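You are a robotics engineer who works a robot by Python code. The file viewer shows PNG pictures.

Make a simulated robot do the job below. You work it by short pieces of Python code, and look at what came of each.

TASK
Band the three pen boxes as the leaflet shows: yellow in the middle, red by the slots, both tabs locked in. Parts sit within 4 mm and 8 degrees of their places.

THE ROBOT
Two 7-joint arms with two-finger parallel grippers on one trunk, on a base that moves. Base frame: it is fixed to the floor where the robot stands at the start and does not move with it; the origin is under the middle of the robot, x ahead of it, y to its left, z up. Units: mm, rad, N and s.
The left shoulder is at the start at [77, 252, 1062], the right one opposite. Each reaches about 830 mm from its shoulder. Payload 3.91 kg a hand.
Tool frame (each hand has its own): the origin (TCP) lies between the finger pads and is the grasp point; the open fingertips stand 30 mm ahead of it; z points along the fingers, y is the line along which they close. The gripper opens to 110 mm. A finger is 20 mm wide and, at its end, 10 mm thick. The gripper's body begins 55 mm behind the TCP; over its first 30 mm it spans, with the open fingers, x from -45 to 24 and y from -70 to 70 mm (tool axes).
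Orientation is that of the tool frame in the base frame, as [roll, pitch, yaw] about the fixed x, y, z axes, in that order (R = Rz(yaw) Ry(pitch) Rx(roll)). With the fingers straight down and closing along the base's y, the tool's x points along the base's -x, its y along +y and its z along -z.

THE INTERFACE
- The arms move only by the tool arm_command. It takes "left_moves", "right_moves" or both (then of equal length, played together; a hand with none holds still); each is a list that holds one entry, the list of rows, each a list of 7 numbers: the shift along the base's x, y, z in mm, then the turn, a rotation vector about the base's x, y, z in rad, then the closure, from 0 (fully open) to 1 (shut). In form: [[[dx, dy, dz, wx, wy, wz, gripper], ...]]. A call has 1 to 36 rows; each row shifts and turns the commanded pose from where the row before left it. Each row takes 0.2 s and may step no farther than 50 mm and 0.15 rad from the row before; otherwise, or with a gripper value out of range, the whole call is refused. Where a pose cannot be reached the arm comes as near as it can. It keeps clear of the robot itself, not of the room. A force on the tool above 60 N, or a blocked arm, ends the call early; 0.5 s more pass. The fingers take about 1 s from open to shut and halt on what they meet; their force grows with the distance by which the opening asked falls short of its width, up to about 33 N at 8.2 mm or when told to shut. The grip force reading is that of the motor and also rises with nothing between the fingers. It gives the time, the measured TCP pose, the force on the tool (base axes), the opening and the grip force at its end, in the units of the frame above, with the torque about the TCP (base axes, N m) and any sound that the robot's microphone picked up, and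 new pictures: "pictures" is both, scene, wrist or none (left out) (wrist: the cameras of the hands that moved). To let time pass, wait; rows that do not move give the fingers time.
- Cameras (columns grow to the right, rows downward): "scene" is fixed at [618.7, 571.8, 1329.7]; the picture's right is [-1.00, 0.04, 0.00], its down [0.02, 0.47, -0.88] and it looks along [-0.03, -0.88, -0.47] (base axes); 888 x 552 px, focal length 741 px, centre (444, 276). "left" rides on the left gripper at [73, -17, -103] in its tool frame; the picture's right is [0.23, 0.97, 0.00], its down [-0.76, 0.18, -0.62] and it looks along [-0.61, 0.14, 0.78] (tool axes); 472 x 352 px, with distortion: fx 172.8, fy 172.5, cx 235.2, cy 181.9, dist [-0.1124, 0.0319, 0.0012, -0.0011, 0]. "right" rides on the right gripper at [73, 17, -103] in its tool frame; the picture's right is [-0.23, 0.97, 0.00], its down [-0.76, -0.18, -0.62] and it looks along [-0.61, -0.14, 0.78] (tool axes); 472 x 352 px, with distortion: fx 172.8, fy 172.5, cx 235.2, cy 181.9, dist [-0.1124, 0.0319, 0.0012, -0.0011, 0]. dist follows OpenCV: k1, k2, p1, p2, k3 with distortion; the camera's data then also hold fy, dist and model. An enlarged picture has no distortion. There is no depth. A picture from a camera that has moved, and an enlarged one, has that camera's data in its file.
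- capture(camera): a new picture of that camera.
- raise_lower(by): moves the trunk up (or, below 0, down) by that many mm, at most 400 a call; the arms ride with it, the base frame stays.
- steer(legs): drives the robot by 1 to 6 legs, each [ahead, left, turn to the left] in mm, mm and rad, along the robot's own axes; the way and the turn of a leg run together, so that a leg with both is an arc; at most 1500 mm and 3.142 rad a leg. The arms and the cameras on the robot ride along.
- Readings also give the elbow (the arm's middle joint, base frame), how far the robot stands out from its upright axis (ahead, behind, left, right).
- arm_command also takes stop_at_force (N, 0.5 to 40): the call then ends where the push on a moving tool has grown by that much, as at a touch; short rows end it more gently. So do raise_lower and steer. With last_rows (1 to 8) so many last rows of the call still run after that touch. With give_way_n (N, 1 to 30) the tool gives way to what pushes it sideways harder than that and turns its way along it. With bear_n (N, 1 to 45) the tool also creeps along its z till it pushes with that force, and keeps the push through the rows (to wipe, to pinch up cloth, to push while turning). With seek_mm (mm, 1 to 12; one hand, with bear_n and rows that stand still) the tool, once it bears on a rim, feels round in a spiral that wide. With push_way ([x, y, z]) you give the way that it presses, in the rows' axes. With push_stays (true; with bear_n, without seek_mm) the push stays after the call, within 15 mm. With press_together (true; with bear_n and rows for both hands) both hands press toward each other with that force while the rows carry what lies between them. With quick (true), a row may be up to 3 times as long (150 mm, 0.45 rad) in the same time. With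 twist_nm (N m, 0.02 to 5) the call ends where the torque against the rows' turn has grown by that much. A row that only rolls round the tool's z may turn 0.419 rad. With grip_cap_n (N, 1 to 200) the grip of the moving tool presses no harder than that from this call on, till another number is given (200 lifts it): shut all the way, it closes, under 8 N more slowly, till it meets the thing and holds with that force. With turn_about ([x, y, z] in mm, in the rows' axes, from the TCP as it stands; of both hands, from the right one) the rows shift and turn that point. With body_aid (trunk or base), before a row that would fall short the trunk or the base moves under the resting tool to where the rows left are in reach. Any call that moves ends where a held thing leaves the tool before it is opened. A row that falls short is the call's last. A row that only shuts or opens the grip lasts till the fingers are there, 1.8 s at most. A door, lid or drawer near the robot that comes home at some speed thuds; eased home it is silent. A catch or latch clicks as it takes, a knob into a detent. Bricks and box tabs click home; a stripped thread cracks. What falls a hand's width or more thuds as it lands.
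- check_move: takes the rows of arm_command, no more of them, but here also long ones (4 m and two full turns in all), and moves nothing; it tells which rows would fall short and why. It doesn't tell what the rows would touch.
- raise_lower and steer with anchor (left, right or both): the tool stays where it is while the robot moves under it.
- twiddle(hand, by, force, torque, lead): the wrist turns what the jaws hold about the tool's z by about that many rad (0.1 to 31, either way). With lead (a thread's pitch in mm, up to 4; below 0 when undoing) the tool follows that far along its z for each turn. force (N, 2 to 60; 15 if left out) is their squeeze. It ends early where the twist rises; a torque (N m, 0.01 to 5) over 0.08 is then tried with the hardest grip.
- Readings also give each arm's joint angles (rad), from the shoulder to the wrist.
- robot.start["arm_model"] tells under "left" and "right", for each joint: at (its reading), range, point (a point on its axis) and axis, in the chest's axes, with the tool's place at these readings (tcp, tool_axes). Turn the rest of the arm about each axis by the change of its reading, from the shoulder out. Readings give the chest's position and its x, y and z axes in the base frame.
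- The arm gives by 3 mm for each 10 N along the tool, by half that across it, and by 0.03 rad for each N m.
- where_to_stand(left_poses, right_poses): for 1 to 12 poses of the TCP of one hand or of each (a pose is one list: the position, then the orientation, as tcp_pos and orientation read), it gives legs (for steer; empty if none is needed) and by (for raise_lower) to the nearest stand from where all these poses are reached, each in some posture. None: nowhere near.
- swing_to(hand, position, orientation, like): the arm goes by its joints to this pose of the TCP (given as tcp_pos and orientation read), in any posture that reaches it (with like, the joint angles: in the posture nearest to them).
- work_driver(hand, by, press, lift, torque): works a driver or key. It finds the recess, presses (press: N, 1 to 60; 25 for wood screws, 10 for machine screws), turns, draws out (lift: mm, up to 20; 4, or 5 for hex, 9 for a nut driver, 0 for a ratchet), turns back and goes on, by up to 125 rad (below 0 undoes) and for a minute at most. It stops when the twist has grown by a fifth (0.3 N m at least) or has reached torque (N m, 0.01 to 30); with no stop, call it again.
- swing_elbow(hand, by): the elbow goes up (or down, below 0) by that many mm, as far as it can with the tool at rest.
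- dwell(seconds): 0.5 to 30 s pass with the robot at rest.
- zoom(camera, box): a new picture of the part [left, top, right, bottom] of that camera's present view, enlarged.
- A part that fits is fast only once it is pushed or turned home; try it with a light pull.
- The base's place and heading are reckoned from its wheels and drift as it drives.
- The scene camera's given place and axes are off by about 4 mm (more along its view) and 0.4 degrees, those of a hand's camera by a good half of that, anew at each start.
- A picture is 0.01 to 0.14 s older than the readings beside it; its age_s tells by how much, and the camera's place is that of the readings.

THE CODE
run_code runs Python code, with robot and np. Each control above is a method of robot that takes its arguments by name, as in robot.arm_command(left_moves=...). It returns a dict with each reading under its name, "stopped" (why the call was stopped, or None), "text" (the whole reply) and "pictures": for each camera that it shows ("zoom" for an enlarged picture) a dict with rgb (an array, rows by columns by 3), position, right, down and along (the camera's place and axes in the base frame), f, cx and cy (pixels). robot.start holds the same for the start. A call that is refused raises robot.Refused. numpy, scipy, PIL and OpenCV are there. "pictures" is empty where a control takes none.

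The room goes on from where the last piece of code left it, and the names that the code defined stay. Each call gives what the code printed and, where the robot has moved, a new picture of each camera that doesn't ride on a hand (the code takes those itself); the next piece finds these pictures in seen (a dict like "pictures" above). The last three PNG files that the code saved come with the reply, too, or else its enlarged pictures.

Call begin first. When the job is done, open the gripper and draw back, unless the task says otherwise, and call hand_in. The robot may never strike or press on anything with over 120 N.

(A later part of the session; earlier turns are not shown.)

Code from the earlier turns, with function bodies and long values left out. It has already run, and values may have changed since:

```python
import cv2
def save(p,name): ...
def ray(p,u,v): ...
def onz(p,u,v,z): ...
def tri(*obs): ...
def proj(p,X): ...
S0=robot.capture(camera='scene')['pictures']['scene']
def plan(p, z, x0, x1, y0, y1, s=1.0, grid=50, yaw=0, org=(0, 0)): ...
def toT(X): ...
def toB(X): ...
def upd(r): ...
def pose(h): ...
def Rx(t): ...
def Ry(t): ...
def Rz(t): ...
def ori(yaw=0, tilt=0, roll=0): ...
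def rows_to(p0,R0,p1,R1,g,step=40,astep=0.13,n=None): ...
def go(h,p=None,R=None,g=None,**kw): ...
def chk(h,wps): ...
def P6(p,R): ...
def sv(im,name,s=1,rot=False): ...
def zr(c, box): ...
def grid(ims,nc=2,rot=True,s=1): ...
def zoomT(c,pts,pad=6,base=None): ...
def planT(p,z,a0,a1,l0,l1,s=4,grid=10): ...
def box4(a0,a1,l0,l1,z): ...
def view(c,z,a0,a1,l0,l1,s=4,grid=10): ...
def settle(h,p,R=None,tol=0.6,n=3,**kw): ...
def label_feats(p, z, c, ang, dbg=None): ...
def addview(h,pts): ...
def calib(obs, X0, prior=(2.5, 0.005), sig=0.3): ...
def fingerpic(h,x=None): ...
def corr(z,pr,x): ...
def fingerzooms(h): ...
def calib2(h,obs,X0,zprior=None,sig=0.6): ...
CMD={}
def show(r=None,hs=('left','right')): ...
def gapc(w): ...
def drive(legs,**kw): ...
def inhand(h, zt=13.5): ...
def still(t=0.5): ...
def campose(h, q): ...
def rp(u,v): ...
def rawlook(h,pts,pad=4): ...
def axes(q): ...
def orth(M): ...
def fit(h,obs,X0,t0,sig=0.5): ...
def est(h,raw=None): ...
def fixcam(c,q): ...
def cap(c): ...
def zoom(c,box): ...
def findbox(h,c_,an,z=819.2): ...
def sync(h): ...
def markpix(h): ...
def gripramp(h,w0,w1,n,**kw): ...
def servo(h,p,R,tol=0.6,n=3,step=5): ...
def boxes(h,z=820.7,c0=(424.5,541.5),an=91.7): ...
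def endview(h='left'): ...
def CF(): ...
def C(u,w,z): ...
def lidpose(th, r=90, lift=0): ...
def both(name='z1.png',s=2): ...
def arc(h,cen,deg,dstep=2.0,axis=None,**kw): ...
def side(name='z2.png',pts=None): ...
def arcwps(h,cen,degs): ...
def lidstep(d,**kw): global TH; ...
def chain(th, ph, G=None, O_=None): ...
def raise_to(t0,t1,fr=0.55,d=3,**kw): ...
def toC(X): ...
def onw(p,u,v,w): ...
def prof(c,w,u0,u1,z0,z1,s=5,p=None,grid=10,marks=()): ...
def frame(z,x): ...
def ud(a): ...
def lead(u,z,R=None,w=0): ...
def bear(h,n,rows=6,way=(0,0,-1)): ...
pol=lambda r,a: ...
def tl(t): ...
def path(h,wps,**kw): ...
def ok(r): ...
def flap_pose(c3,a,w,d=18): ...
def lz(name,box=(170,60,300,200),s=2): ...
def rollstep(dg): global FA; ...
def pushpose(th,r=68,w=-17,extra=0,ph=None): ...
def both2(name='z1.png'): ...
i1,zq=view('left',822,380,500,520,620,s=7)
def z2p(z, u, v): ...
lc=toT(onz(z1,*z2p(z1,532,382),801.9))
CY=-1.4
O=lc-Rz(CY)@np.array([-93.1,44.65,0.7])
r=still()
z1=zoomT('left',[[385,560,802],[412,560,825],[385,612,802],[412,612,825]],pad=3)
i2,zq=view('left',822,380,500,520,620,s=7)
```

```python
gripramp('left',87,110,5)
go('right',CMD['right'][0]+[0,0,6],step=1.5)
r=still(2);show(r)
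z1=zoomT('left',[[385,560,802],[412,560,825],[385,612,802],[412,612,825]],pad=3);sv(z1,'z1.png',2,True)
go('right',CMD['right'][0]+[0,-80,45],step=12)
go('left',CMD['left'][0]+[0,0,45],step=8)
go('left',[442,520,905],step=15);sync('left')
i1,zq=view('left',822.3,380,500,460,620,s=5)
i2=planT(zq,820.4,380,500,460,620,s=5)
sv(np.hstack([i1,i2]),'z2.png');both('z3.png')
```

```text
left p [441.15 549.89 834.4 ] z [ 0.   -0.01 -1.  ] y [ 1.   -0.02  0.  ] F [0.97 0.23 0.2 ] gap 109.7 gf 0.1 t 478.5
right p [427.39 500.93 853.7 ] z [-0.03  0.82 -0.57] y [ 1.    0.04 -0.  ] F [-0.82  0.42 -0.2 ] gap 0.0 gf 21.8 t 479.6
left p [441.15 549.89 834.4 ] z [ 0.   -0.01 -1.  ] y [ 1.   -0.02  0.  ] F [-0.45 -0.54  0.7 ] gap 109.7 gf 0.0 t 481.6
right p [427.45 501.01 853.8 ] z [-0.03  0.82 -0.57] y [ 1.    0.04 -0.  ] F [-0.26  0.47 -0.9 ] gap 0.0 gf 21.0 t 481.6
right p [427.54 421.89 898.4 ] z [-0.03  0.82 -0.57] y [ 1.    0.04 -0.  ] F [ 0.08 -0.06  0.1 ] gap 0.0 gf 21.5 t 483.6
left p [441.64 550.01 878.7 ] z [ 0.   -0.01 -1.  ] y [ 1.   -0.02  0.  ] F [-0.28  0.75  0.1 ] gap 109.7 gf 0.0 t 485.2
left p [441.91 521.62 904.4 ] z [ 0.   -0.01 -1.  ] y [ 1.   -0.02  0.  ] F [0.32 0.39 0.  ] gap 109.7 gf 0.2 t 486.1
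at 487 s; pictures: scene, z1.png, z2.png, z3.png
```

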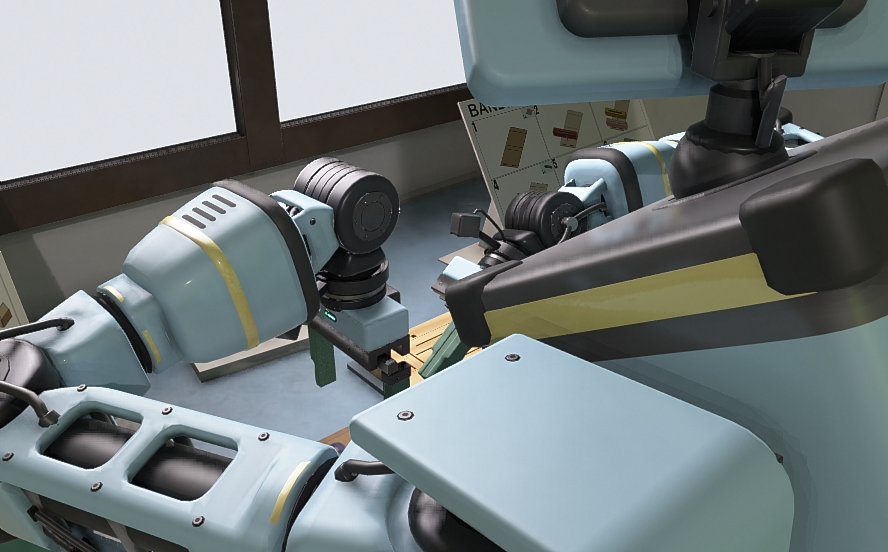

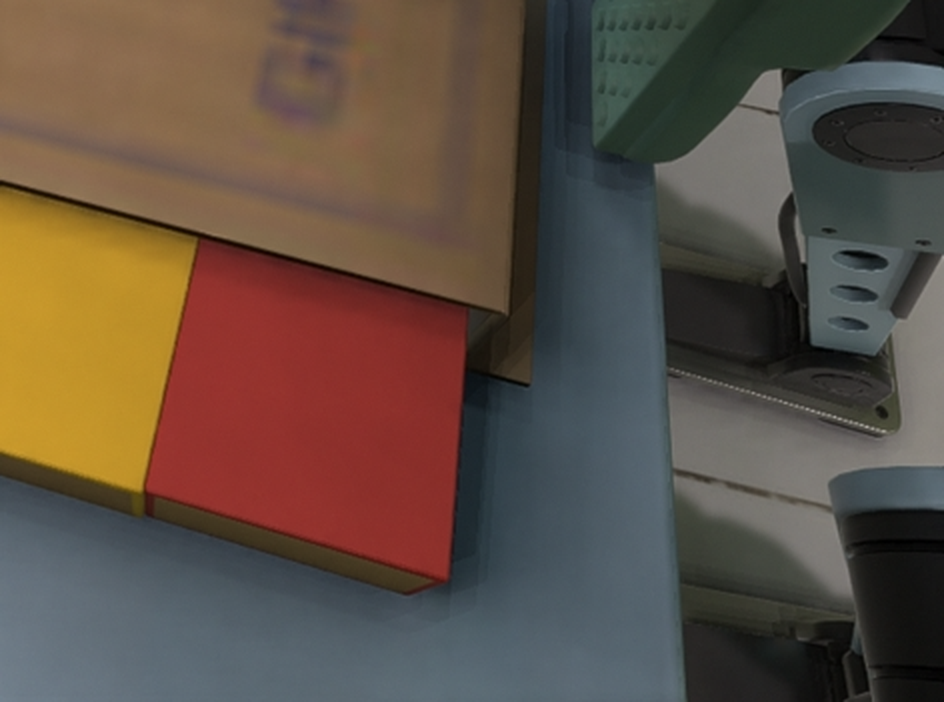

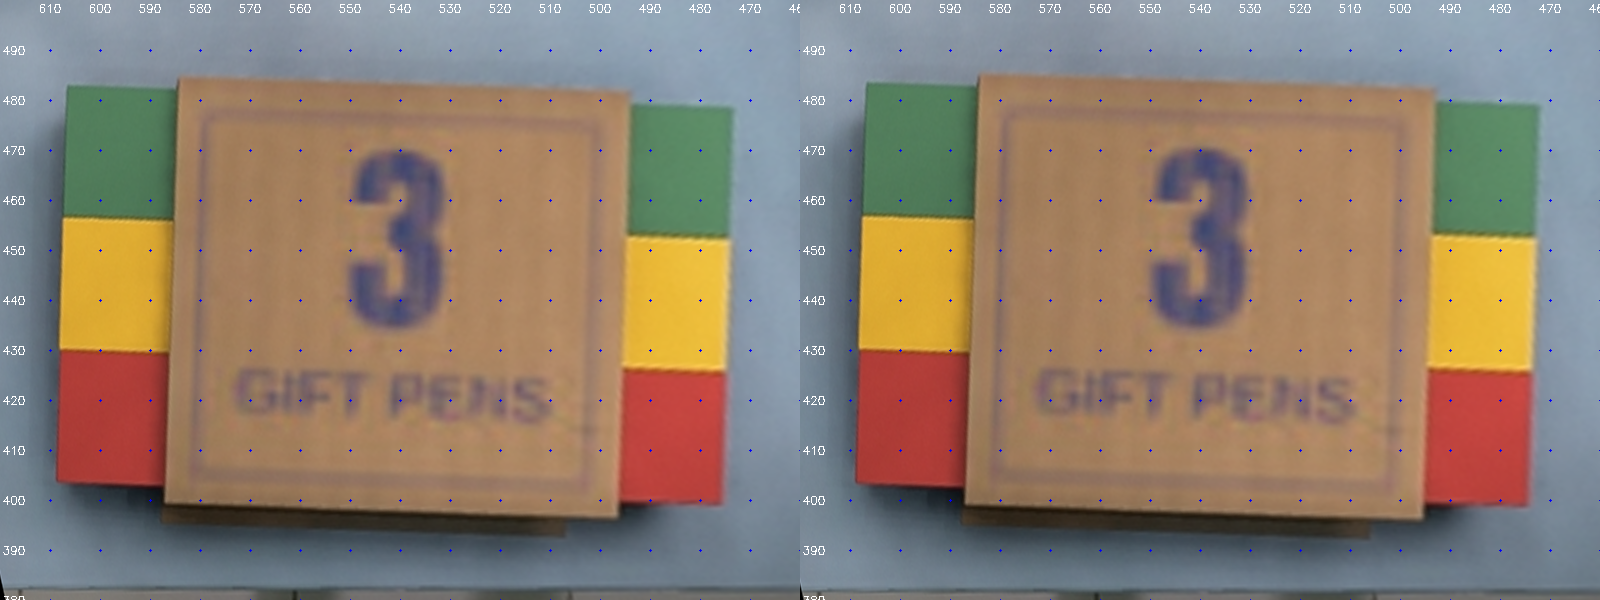

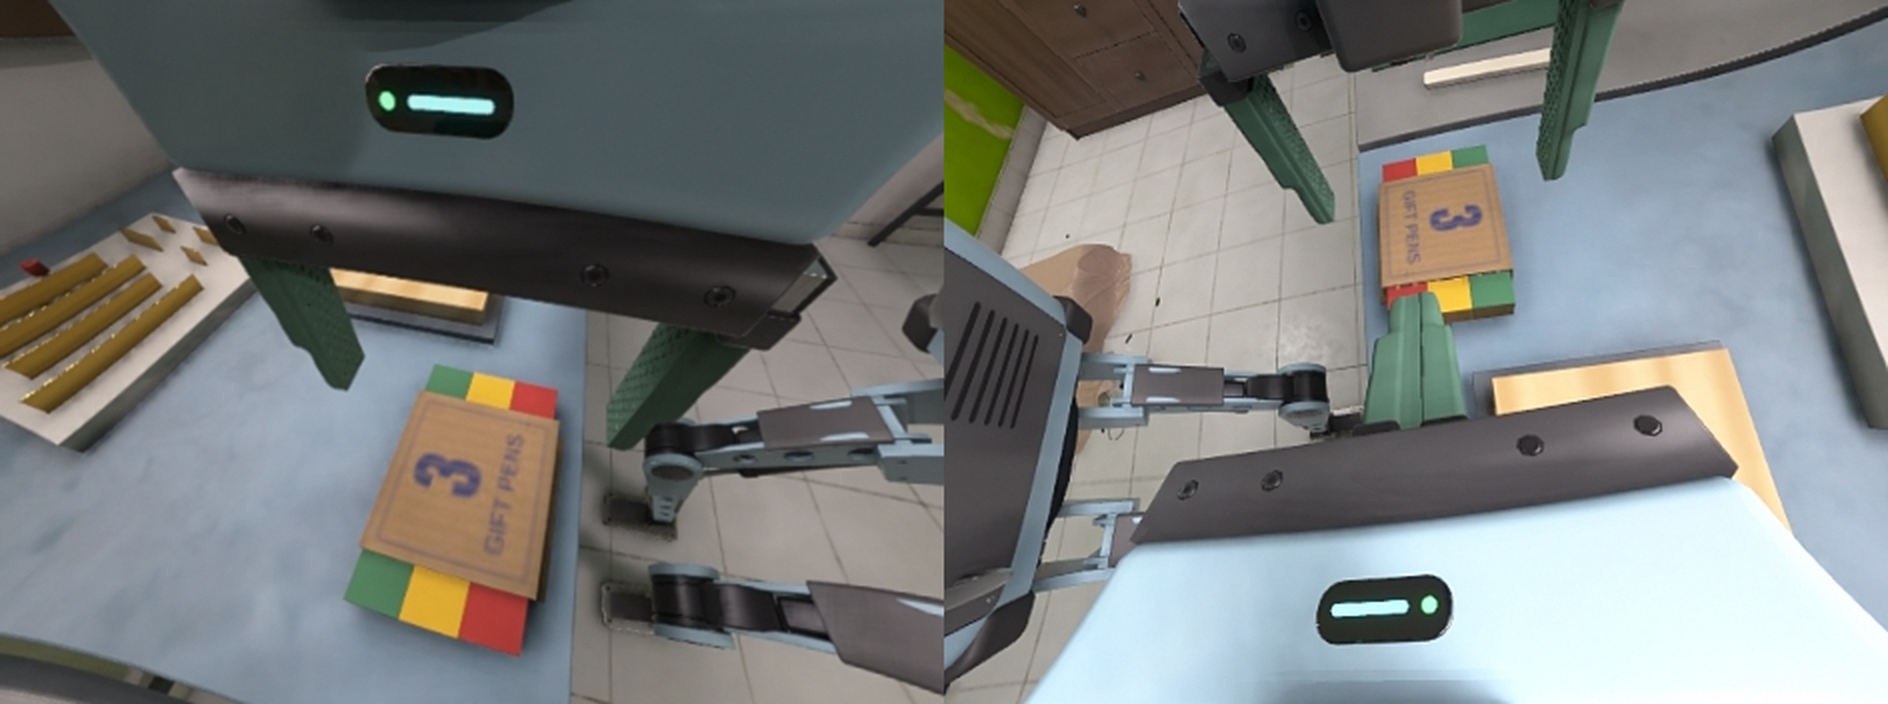

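```python
path('right',[([430,330,960],Rz(CY)@ori(-70,-30),0.0),([400,240,1030],ori(-20,0))],step=30)
wp=[([450,560,930],ori(-45,10)),([435,555,885],ori(0,40))]
chk('left',wp)
path('left',wp,step=20);sync('left')
z1=zoomT('left',[[385,470,800],[385,612,800],[420,470,825],[420,612,825]],pad=3)
za=zoomT('left',[[388,540,800],[388,592,800],[402,540,823],[402,592,823]],pad=2)
zb=zoomT('left',[[388,490,800],[388,542,800],[402,490,823],[402,542,823]],pad=2)
sv(z1,'z1.png',2,True);sv(grid([za,zb]),'z2.png',2)
```

```text
right p [ 401.5   239.81 1027.4 ] z [ 0.01  0.   -1.  ] y [0.34 0.94 0.  ] F [0.05 0.22 0.4 ] gap 109.6 gf 0.1 t 489.7
left hand would fall short: row 2 (row 2: joint 4 at its end (1 is at the shoulder); short by 6.0 mm and 0.105 rad; the last pose is in reach with the trunk moved by 50.0 mm; with body_aid the robot looks for a place from which the rows are in reach)
!! off by [4.66 0.15 3.  ]
left p [439.66 555.15 888.  ] z [ 0.62 -0.02 -0.79] y [0.05 1.   0.02] F [-0.39  1.1   0.5 ] gap 109.7 gf 0.0 t 493.1
    ['left hand out of reach, approached as far as the arm can: row 15 (row 15: joint 4 at its end (1 is at the shoulder); short by 4.0 mm and 0.052 rad)']
SHORT
at 494 s; pictures: scene, z1.png, z2.png
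```

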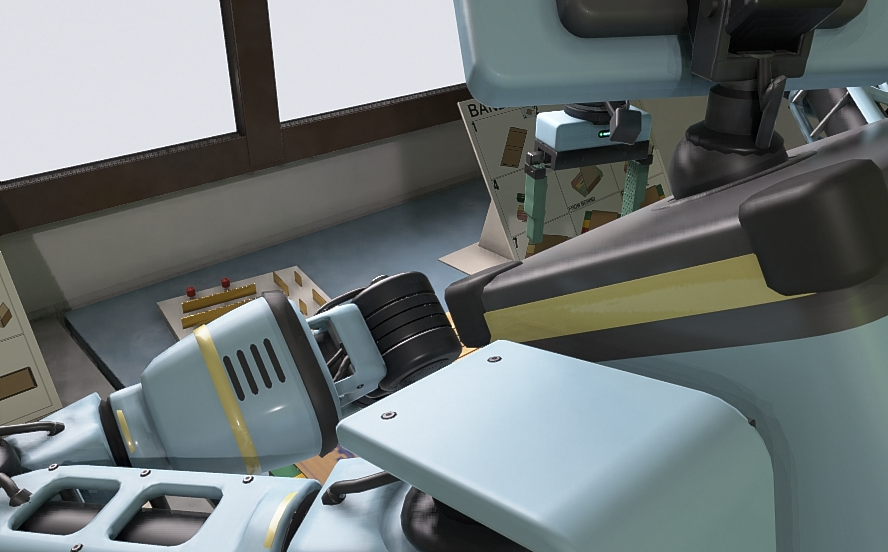

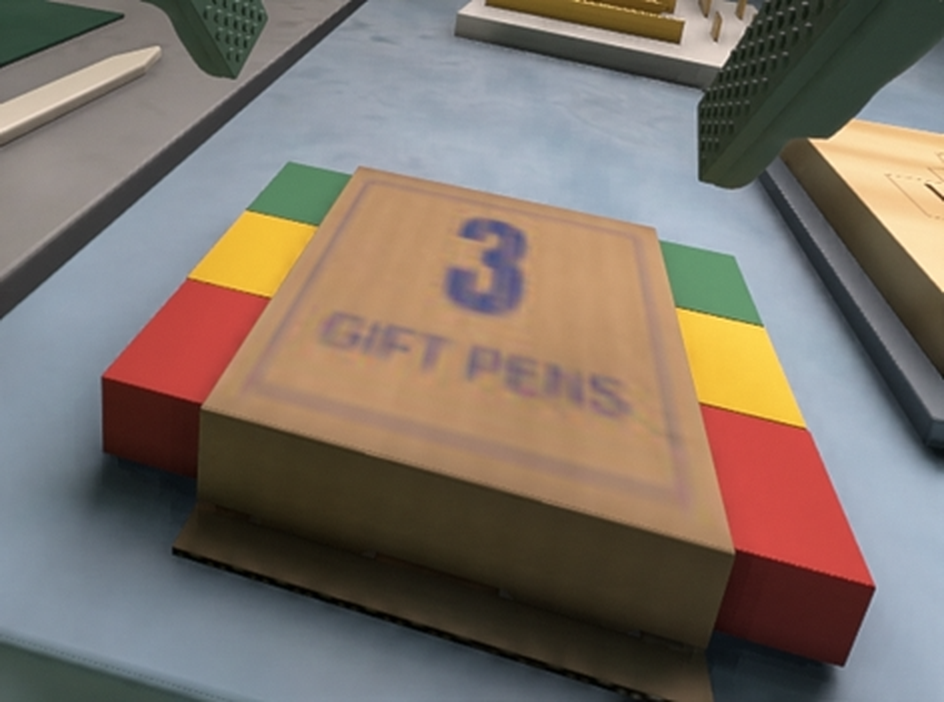

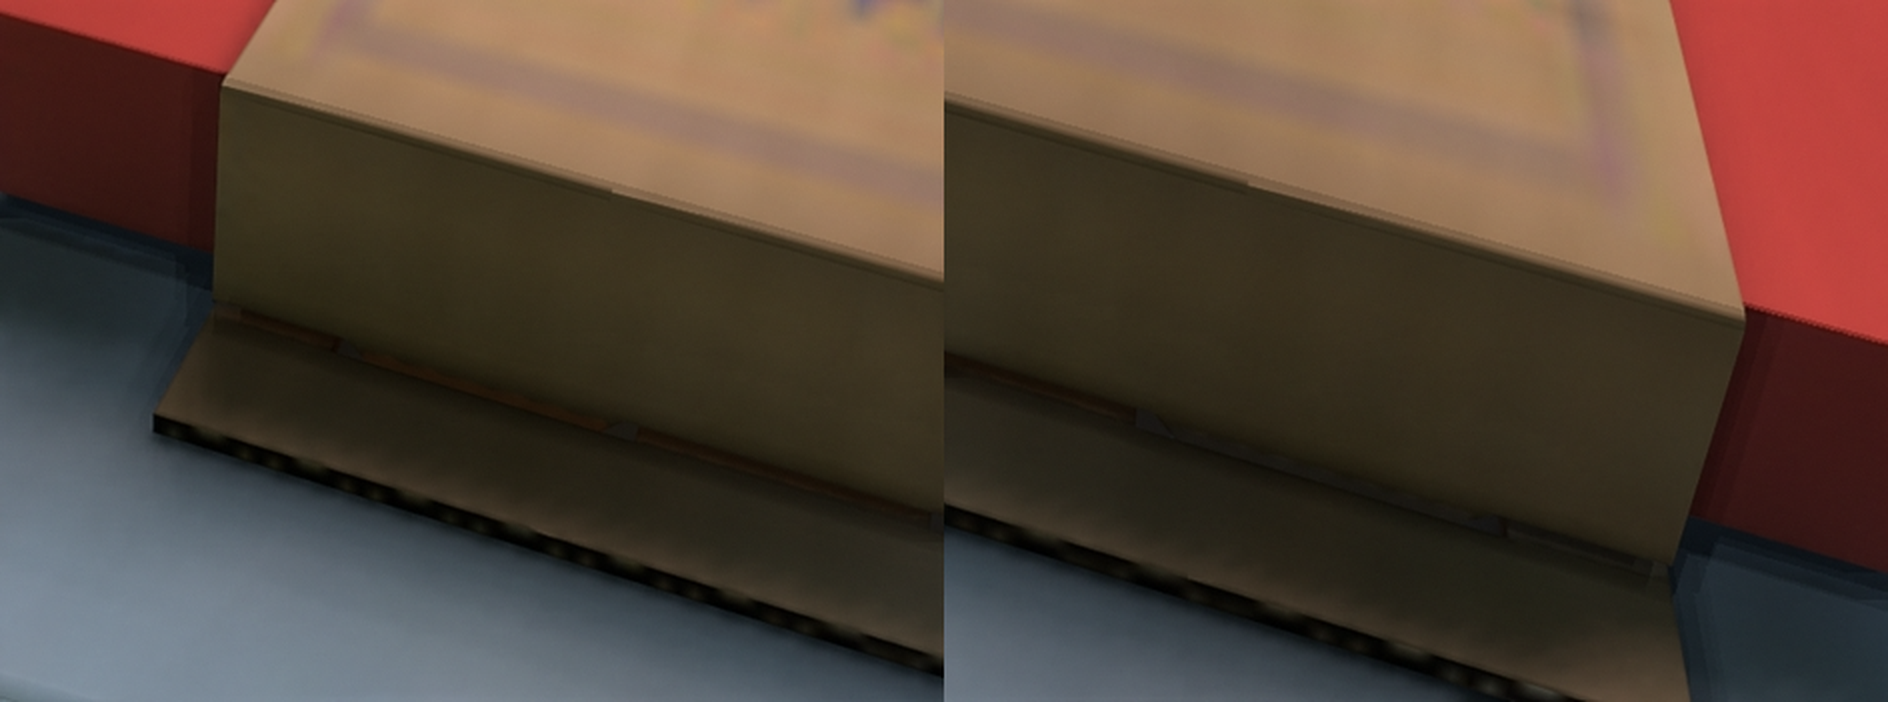

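```python
path('left',[([470,570,950],ori(0,15)),([470,660,1010],ori(0))],step=25)
drive([[-200,0,0],[0,-450,0]])
r=still(5);show(r)
S9=cap('scene')
d=cv2.absdiff(cv2.GaussianBlur(S9['rgb'],(0,0),1),cv2.GaussianBlur(S0['rgb'],(0,0),1))
sv(np.clip(d.astype(int)*3,0,255).astype(np.uint8),'z1.png')
sv(zoom('scene',[240,410,440,540]),'z2.png')
```

```text
left p [ 469.78  658.07 1007.9 ] z [-0. -0. -1.] y [ 0.  1. -0.] F [ 0.1  -0.35  1.4 ] gap 109.7 gf 0.1 t 496.3
base [-185.08  -27.94    0.  ] -0.36406064859093756 [497.0, 312.0, 561.0, 544.0]
left p [ 264.88  204.09 1009.  ] z [ 0.  0. -1.] y [0. 1. 0.] F [-0.2  -0.09 -0.5 ] gap 109.7 gf 0.2 t 501.7
right p [ 196.27 -213.63 1028.3 ] z [ 0.01  0.   -1.  ] y [0.35 0.94 0.  ] F [-0.12  0.49  0.2 ] gap 109.6 gf 0.1 t 501.7
left p [ 264.8   205.72 1008.6 ] z [ 0. -0. -1.] y [ 0.  1. -0.] F [ 0.26 -0.47  0.9 ] gap 109.7 gf 0.0 t 506.7
right p [ 197.57 -212.37 1028.4 ] z [ 0.01  0.   -1.  ] y [0.35 0.94 0.  ] F [-0.05 -1.   -0.6 ] gap 109.6 gf 0.1 t 506.7
at 507 s; pictures: scene, z1.png, z2.png
```

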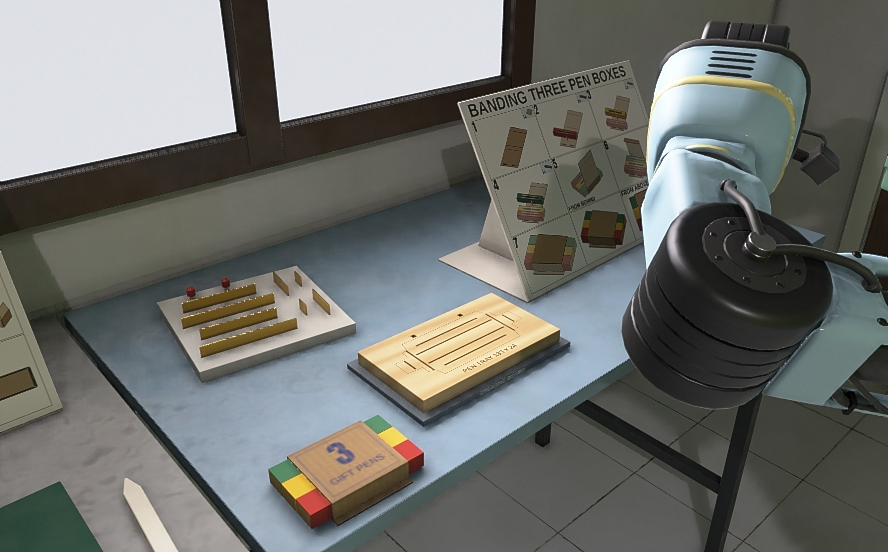

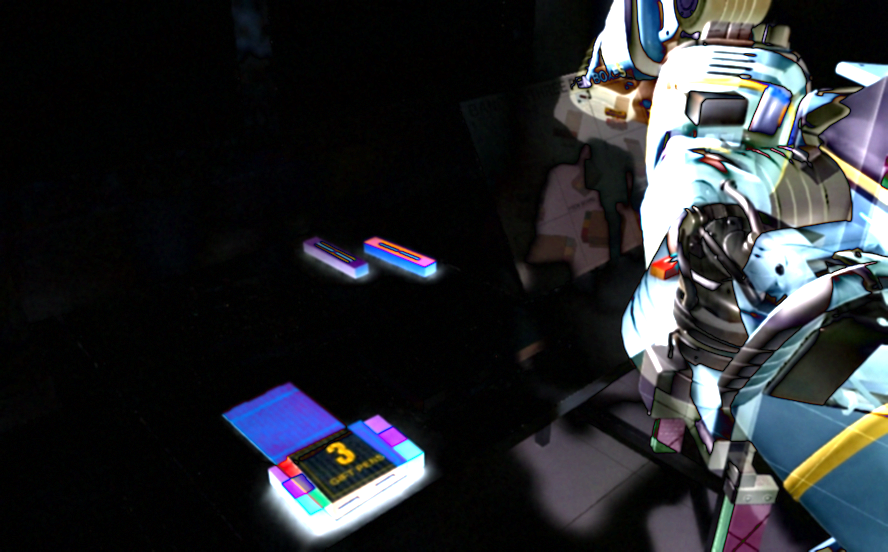

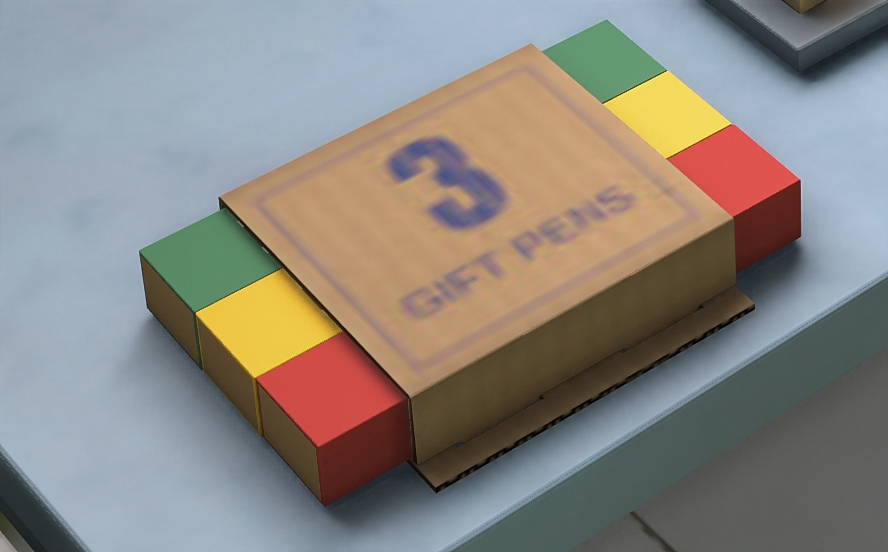

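Request:
hand_in()

```text
Handed in.
```

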